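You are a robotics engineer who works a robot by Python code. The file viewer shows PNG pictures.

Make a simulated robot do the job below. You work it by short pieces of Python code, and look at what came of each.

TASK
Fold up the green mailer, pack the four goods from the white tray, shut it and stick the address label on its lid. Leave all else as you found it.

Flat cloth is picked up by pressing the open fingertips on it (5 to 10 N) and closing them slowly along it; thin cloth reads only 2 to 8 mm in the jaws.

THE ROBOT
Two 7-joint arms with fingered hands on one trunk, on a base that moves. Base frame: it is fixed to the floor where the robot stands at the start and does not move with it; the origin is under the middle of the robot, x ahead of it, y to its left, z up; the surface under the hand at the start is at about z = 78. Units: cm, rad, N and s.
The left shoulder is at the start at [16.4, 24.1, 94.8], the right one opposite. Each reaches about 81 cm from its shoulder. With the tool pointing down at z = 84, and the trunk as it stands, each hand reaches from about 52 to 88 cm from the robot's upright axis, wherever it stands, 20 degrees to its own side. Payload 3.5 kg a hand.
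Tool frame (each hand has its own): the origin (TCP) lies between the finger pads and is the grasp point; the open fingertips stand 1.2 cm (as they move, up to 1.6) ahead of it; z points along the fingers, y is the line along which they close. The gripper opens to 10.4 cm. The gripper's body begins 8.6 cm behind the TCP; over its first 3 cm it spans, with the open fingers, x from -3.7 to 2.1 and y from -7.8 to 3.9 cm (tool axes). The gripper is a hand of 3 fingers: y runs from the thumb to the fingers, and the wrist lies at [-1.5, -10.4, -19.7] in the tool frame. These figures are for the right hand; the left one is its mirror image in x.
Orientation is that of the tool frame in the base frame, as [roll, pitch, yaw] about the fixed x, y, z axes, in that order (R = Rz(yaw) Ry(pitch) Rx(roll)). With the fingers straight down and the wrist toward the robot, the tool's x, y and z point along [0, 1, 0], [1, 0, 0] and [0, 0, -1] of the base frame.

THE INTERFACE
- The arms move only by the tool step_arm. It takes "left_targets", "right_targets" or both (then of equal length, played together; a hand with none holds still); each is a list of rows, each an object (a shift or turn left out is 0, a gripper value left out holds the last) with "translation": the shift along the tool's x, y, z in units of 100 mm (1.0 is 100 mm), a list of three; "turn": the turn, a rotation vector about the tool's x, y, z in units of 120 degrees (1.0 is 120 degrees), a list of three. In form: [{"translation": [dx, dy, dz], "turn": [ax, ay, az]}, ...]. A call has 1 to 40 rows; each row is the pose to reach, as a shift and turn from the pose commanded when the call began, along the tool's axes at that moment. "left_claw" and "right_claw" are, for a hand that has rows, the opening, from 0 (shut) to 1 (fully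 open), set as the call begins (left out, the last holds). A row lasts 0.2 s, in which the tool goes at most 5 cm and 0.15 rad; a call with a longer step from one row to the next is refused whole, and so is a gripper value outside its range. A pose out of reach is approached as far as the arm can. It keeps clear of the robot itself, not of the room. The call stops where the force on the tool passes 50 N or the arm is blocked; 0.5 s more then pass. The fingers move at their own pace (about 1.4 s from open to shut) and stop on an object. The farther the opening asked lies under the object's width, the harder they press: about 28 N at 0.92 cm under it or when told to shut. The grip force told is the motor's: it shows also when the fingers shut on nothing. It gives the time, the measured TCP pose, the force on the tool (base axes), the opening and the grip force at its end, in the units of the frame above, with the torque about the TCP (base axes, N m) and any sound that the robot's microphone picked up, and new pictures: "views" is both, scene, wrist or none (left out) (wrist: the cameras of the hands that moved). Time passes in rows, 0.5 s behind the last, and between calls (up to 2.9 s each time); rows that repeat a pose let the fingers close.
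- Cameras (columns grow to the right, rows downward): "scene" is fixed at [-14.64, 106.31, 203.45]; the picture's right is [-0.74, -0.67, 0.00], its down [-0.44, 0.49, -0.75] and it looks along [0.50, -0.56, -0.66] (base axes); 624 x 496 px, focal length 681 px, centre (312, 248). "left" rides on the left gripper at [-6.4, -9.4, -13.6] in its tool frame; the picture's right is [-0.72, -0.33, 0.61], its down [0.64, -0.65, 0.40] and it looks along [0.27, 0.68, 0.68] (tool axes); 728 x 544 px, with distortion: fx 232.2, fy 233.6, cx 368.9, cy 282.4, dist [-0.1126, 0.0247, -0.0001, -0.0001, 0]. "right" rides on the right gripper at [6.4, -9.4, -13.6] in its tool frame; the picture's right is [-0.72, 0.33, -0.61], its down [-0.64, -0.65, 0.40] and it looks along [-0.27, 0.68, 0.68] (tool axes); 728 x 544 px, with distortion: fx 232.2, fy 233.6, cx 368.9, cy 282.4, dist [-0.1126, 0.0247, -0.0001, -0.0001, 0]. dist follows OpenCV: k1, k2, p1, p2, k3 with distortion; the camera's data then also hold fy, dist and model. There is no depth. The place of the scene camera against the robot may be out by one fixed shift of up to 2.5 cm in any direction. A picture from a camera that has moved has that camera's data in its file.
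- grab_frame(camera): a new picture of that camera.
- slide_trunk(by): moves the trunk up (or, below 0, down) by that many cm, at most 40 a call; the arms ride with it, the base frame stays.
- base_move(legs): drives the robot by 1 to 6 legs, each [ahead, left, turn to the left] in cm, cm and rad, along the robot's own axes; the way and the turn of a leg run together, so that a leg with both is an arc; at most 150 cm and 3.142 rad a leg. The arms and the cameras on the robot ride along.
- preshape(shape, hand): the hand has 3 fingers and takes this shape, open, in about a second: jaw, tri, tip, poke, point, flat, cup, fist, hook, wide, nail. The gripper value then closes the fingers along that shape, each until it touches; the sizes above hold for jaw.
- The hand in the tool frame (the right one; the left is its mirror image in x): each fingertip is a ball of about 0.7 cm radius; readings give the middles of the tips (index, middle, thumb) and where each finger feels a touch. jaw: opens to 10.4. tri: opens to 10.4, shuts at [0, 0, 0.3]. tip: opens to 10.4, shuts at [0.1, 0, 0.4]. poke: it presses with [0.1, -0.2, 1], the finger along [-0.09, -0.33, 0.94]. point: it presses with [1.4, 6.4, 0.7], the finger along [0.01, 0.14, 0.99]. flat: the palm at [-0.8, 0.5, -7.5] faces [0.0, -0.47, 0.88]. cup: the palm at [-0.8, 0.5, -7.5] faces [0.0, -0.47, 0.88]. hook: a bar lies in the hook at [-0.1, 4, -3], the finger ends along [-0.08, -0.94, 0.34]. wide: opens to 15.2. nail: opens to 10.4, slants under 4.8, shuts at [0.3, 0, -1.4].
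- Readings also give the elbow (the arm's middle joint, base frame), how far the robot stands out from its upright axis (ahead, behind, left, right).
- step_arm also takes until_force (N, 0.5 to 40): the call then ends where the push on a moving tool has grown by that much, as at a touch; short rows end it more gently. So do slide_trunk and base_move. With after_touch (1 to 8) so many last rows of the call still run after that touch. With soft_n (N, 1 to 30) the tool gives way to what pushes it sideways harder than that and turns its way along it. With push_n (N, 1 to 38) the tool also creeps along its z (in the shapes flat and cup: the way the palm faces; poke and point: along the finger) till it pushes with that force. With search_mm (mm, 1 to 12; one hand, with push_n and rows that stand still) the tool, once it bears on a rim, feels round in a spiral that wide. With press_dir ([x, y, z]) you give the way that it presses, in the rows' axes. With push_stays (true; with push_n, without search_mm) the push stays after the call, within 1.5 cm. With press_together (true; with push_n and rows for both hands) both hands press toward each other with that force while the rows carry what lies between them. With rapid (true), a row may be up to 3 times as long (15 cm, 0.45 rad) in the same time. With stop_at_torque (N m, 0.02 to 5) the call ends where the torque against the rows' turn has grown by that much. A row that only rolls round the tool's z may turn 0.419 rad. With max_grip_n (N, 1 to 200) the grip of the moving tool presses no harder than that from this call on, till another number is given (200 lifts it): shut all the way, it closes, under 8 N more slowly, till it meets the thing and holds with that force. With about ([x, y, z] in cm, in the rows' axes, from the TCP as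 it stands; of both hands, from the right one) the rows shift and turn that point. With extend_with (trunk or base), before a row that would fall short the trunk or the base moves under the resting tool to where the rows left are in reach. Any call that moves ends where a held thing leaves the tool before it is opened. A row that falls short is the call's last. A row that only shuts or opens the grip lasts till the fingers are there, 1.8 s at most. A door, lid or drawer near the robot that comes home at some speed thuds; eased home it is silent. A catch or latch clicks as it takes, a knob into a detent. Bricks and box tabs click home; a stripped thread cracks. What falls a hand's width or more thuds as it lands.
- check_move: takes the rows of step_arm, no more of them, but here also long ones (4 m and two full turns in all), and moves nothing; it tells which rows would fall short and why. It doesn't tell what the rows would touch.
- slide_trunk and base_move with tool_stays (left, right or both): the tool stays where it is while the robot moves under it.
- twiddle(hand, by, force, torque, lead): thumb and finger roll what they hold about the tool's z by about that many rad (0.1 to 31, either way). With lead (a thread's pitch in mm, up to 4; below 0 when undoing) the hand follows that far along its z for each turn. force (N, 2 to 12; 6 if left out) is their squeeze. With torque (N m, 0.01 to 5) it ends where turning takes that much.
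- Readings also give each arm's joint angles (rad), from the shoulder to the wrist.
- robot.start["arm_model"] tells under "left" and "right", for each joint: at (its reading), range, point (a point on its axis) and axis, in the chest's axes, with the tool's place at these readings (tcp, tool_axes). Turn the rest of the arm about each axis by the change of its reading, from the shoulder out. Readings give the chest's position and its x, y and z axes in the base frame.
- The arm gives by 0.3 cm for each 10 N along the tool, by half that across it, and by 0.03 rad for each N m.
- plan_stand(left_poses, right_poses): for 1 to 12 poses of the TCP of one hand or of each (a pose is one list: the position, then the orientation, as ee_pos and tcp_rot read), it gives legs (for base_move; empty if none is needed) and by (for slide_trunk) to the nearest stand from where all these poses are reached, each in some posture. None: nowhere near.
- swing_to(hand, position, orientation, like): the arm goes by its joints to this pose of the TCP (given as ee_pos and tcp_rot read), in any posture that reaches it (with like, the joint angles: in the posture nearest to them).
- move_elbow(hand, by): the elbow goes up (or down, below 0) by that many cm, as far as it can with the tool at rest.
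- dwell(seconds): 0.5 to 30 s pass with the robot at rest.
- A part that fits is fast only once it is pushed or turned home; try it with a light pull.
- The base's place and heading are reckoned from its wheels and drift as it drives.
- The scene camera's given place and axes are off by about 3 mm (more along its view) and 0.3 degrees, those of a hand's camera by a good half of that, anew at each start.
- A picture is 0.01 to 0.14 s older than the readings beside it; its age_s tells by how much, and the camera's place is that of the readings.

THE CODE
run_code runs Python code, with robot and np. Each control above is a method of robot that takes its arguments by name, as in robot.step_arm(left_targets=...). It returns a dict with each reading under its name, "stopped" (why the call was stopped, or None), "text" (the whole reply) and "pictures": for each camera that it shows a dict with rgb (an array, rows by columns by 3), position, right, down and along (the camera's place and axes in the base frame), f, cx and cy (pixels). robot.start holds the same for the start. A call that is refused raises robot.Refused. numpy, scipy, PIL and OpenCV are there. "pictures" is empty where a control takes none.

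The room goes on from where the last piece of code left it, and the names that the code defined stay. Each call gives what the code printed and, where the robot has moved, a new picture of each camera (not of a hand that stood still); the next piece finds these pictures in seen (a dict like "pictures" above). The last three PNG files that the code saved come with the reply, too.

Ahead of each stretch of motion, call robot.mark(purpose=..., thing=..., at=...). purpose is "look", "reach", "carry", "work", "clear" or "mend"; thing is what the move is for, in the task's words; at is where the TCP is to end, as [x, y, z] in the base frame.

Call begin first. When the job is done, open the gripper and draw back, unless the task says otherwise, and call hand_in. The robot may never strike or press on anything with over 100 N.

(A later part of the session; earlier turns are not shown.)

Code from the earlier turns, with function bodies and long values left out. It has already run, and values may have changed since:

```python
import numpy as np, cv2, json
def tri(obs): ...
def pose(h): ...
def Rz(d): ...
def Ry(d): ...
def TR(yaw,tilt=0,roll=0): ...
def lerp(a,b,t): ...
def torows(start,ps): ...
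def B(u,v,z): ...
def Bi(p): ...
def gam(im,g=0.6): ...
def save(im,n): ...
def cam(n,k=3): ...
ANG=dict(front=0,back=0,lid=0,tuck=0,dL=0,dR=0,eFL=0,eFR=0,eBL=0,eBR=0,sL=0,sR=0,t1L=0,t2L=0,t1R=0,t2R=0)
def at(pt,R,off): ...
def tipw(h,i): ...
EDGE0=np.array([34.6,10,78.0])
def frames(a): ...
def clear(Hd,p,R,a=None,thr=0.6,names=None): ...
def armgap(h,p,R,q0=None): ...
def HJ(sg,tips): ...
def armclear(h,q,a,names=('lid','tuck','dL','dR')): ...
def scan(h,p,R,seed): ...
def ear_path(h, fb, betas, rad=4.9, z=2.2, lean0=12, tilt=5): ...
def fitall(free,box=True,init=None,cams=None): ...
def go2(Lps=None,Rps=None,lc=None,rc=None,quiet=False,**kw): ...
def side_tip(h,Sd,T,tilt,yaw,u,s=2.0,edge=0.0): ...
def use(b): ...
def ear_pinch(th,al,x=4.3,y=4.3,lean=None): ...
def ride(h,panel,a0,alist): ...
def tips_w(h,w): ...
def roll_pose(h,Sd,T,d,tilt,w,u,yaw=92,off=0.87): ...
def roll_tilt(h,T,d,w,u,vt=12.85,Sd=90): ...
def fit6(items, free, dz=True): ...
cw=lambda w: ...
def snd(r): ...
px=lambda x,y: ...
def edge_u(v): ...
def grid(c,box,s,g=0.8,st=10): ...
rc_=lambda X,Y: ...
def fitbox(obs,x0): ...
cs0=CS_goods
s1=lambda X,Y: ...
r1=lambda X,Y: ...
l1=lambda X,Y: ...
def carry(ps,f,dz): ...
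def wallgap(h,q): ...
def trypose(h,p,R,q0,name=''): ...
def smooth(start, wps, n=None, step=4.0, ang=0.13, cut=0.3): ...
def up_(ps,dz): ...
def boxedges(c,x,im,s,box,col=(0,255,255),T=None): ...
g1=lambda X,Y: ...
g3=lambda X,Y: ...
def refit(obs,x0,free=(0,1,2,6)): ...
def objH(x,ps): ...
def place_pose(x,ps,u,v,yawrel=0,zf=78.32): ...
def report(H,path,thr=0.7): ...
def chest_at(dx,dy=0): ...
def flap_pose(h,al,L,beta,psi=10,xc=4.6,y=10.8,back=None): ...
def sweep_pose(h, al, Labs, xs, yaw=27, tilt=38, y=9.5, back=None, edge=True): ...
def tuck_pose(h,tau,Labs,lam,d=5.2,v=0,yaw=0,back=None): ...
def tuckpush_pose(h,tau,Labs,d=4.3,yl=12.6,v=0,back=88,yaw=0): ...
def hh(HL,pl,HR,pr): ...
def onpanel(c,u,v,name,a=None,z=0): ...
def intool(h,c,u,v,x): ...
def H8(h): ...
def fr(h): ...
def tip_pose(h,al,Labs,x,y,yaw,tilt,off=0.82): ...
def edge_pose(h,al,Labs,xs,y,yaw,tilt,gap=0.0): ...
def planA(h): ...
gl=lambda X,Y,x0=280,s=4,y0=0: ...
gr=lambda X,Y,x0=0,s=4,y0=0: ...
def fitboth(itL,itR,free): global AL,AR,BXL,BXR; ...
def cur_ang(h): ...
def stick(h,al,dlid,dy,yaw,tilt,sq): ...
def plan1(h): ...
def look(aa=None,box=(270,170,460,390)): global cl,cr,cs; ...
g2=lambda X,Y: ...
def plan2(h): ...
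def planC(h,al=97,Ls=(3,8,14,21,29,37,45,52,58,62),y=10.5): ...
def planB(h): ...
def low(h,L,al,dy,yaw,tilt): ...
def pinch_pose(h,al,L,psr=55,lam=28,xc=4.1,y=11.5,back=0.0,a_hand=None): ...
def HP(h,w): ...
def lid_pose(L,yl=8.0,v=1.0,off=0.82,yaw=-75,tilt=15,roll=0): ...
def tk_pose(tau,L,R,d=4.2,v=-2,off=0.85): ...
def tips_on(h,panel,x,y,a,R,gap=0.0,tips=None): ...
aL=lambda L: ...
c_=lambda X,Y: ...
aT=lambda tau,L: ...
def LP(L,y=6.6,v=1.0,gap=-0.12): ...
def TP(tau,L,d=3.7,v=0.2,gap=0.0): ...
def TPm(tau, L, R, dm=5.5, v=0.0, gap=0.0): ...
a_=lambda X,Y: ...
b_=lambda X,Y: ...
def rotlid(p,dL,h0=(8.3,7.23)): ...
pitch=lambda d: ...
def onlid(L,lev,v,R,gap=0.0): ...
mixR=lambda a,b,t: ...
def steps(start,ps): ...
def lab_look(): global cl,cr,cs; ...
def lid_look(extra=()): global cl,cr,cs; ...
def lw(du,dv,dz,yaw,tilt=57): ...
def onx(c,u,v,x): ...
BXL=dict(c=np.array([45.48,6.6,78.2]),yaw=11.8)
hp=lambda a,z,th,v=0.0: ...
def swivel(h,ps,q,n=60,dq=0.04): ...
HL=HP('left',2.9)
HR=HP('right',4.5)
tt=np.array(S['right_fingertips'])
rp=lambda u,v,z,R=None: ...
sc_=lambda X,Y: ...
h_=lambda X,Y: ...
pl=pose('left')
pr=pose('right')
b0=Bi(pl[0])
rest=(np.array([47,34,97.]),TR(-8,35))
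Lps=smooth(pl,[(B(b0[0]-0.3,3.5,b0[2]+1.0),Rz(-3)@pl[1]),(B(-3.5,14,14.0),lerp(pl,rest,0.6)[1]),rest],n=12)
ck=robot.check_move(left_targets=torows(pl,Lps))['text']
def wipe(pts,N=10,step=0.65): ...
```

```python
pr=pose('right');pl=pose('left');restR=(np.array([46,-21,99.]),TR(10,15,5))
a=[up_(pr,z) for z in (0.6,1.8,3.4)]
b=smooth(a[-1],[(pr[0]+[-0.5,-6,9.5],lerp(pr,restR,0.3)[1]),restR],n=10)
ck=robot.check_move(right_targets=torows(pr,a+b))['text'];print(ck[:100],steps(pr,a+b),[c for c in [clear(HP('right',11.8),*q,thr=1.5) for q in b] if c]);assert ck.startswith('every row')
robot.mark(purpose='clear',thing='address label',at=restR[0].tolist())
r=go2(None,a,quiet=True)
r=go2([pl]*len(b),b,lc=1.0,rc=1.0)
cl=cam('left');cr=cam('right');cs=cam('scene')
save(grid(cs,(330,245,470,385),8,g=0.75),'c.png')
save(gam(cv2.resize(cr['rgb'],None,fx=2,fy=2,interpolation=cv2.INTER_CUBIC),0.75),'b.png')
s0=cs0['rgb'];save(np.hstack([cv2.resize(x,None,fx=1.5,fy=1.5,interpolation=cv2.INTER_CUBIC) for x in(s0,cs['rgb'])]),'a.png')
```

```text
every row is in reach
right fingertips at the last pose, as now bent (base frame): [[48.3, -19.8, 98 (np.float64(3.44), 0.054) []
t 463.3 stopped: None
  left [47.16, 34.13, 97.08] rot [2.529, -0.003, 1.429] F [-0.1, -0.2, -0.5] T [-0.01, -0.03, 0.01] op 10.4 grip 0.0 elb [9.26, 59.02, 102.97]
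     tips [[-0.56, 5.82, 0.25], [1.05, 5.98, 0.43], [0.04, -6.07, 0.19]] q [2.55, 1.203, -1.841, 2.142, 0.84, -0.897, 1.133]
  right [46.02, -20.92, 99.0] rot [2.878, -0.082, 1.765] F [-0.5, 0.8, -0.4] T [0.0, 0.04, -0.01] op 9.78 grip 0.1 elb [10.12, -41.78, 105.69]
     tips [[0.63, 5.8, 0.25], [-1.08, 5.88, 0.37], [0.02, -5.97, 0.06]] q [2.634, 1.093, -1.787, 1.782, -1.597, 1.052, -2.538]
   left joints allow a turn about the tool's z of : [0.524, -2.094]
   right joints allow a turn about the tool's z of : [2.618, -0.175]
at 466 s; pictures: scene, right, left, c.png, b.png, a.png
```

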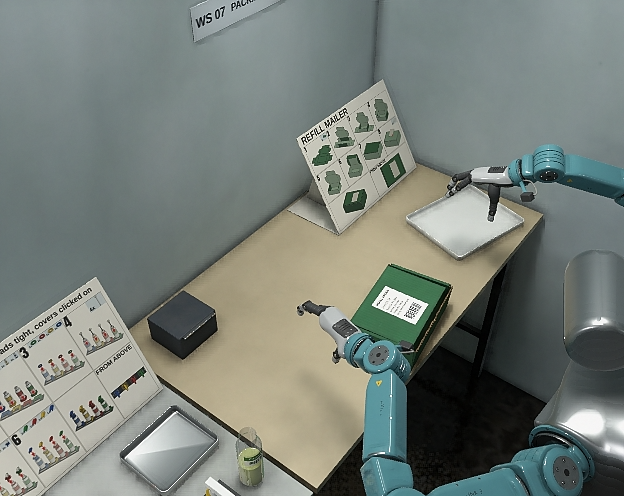

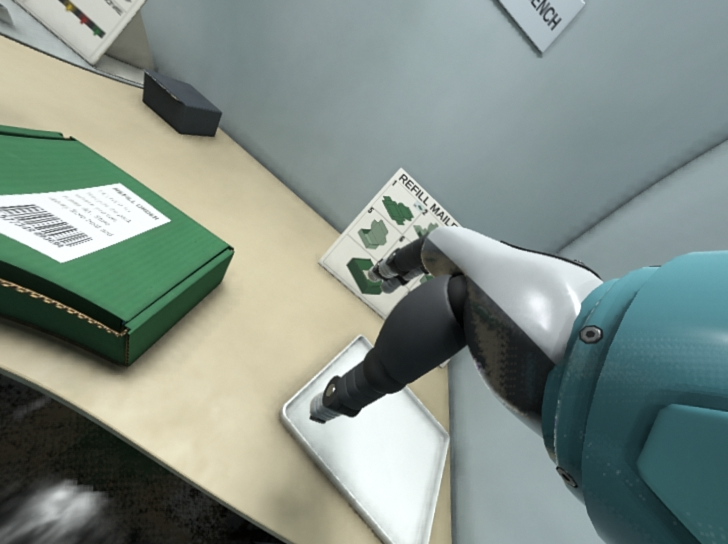

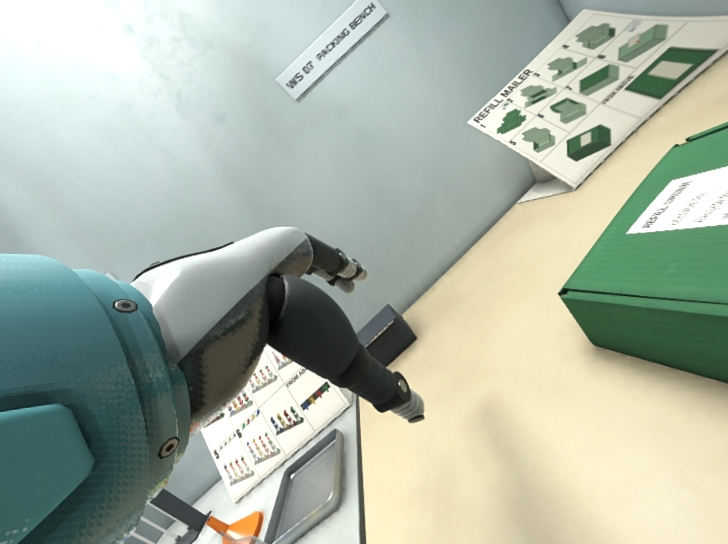

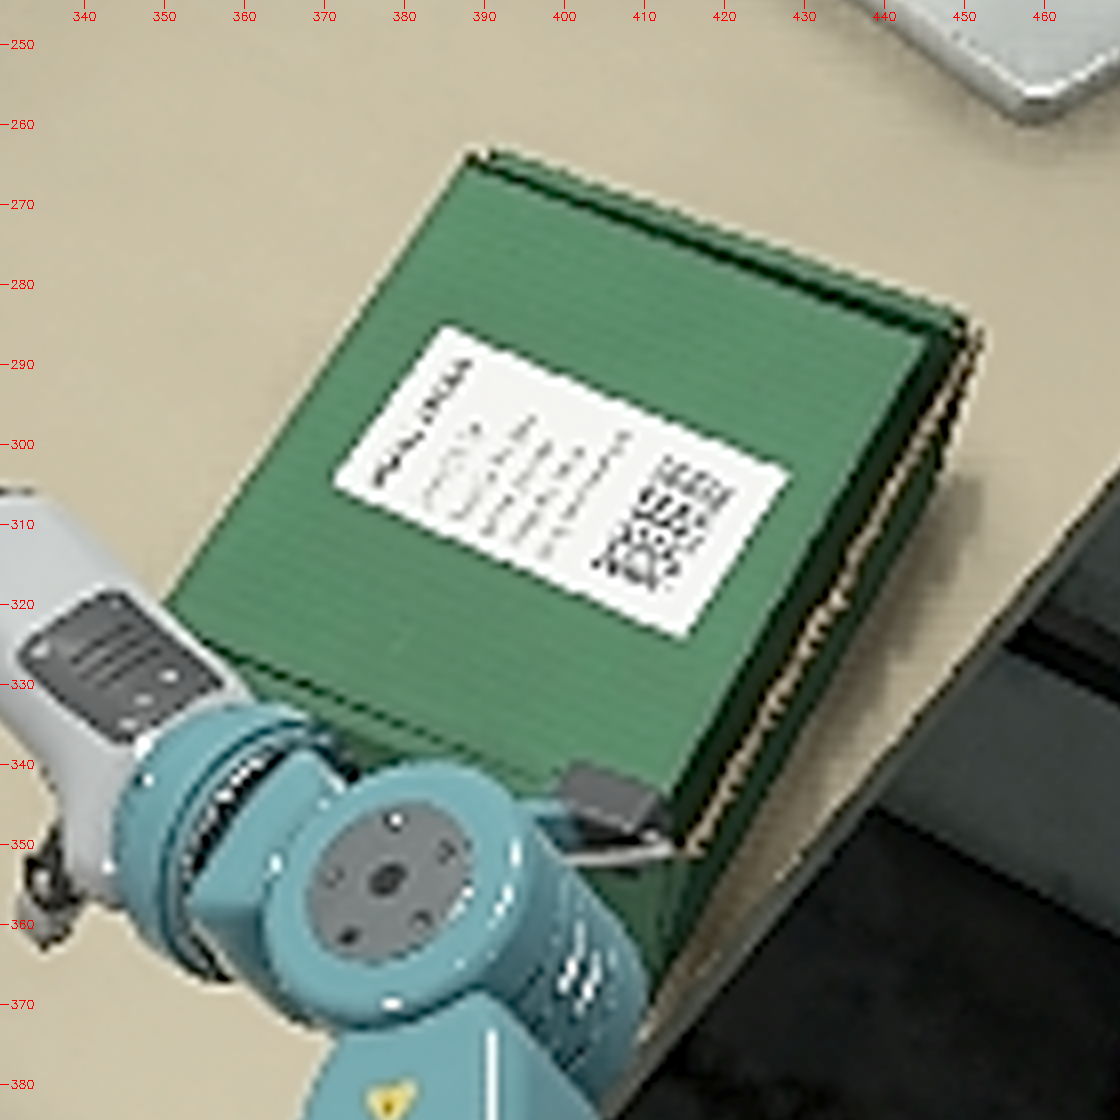

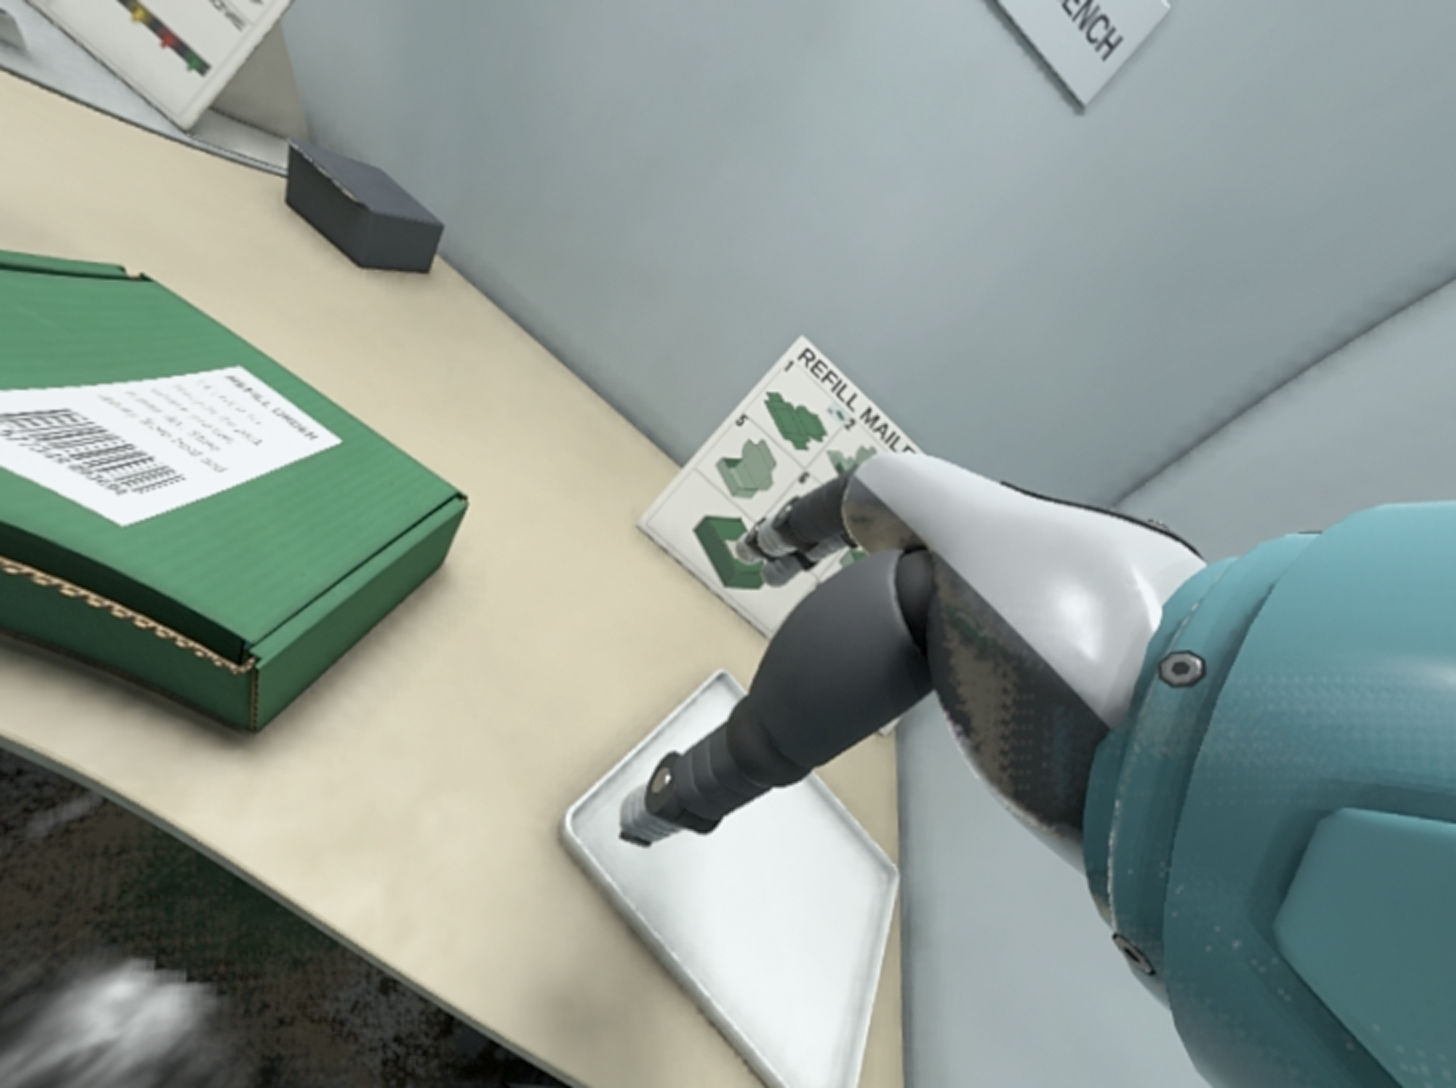

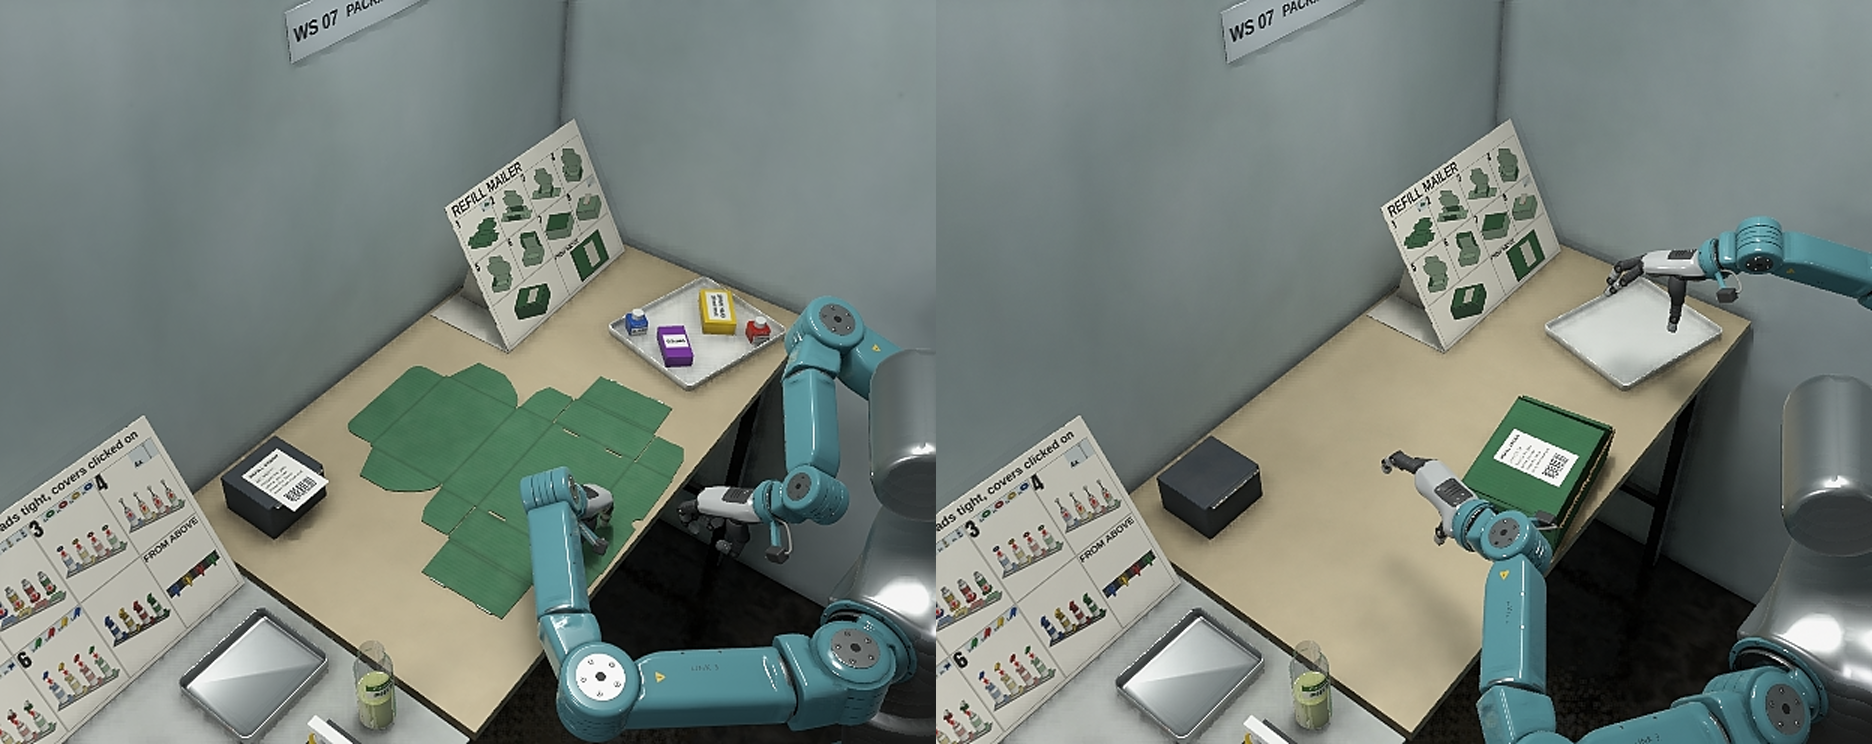

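```python
use(BXL);g=lambda X,Y:(330+X/8-.5,245+Y/8-.5);h2=lambda X,Y:(X/2-.5,Y/2-.5)
items=[(cs,'lid',(0,-10.9,-0.1),g(472,163)),(cs,'lid',(15.4,-10.9,-0.1),g(926,341)),(cs,'front',(7.25,11.7,-0.1),g(982,338)),(cs,'front',(7.25,-11.7,-0.1),g(690,853)),
(cr,'lid',(15.4,-10.9,-0.1),h2(247,644)),(cr,'lid',(0,-10.9,-0.1),h2(459,493)),(cr,'lid',(0,10.9,-0.1),h2(150,280)),(cr,'base',(-7.92,-11.87,0),h2(257,730)),(cr,'front',(7.25,11.7,-0.1),h2(250,672))]
s=fit6(items,['lid','front'],dz=False);print('lid from upright',round(ANG['lid']-90+ANG['back'],1))
for k,a,b in(('FL',g(333,481),h2(241,366)),('FR',g(443,324),h2(343,441)),('NR',g(793,474),h2(124,527))):
    q,e=tri([(cs,*a),(cr,*b)]);print(k,(np.linalg.inv(frames(ANG)['lid'])@np.r_[q,1])[:3].round(2),np.round(e,2))
print('corner to table edge',[round(float((B(-7.92,v,0)-EDGE0)@Rz(4.1)[:,0]),1) for v in(11.87,-11.87)])
for h in('left','right'): print(h,'nearest to box',min(clear(HP(h,11.8),*pose(h),thr=99,names=['lid','sL','sR','front']).items(),key=lambda x:x[1] if 'table' not in x[0] else 99))
```

```text
{'lid': np.float64(93.6), 'front': np.float64(88.2)} [45.19  6.38 78.2 ] 13.6 rms 1.2
lid from upright 91.1
FL [ 1.96  3.67 -0.27] [0.13 0.13]
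FR [ 2.27 -3.9  -0.3 ] [0.04 0.04]
NR [13.79 -3.45 -0.12] [0.18 0.18]
corner to table edge [0.5, 4.4]
left nearest to box ('palm/lid', 9.0)
right nearest to box ('palm/lid', 9.0)
at 466 s; pictures: none, as the robot has not moved
```

Request:
hand_in()

```text
Handed in.
```

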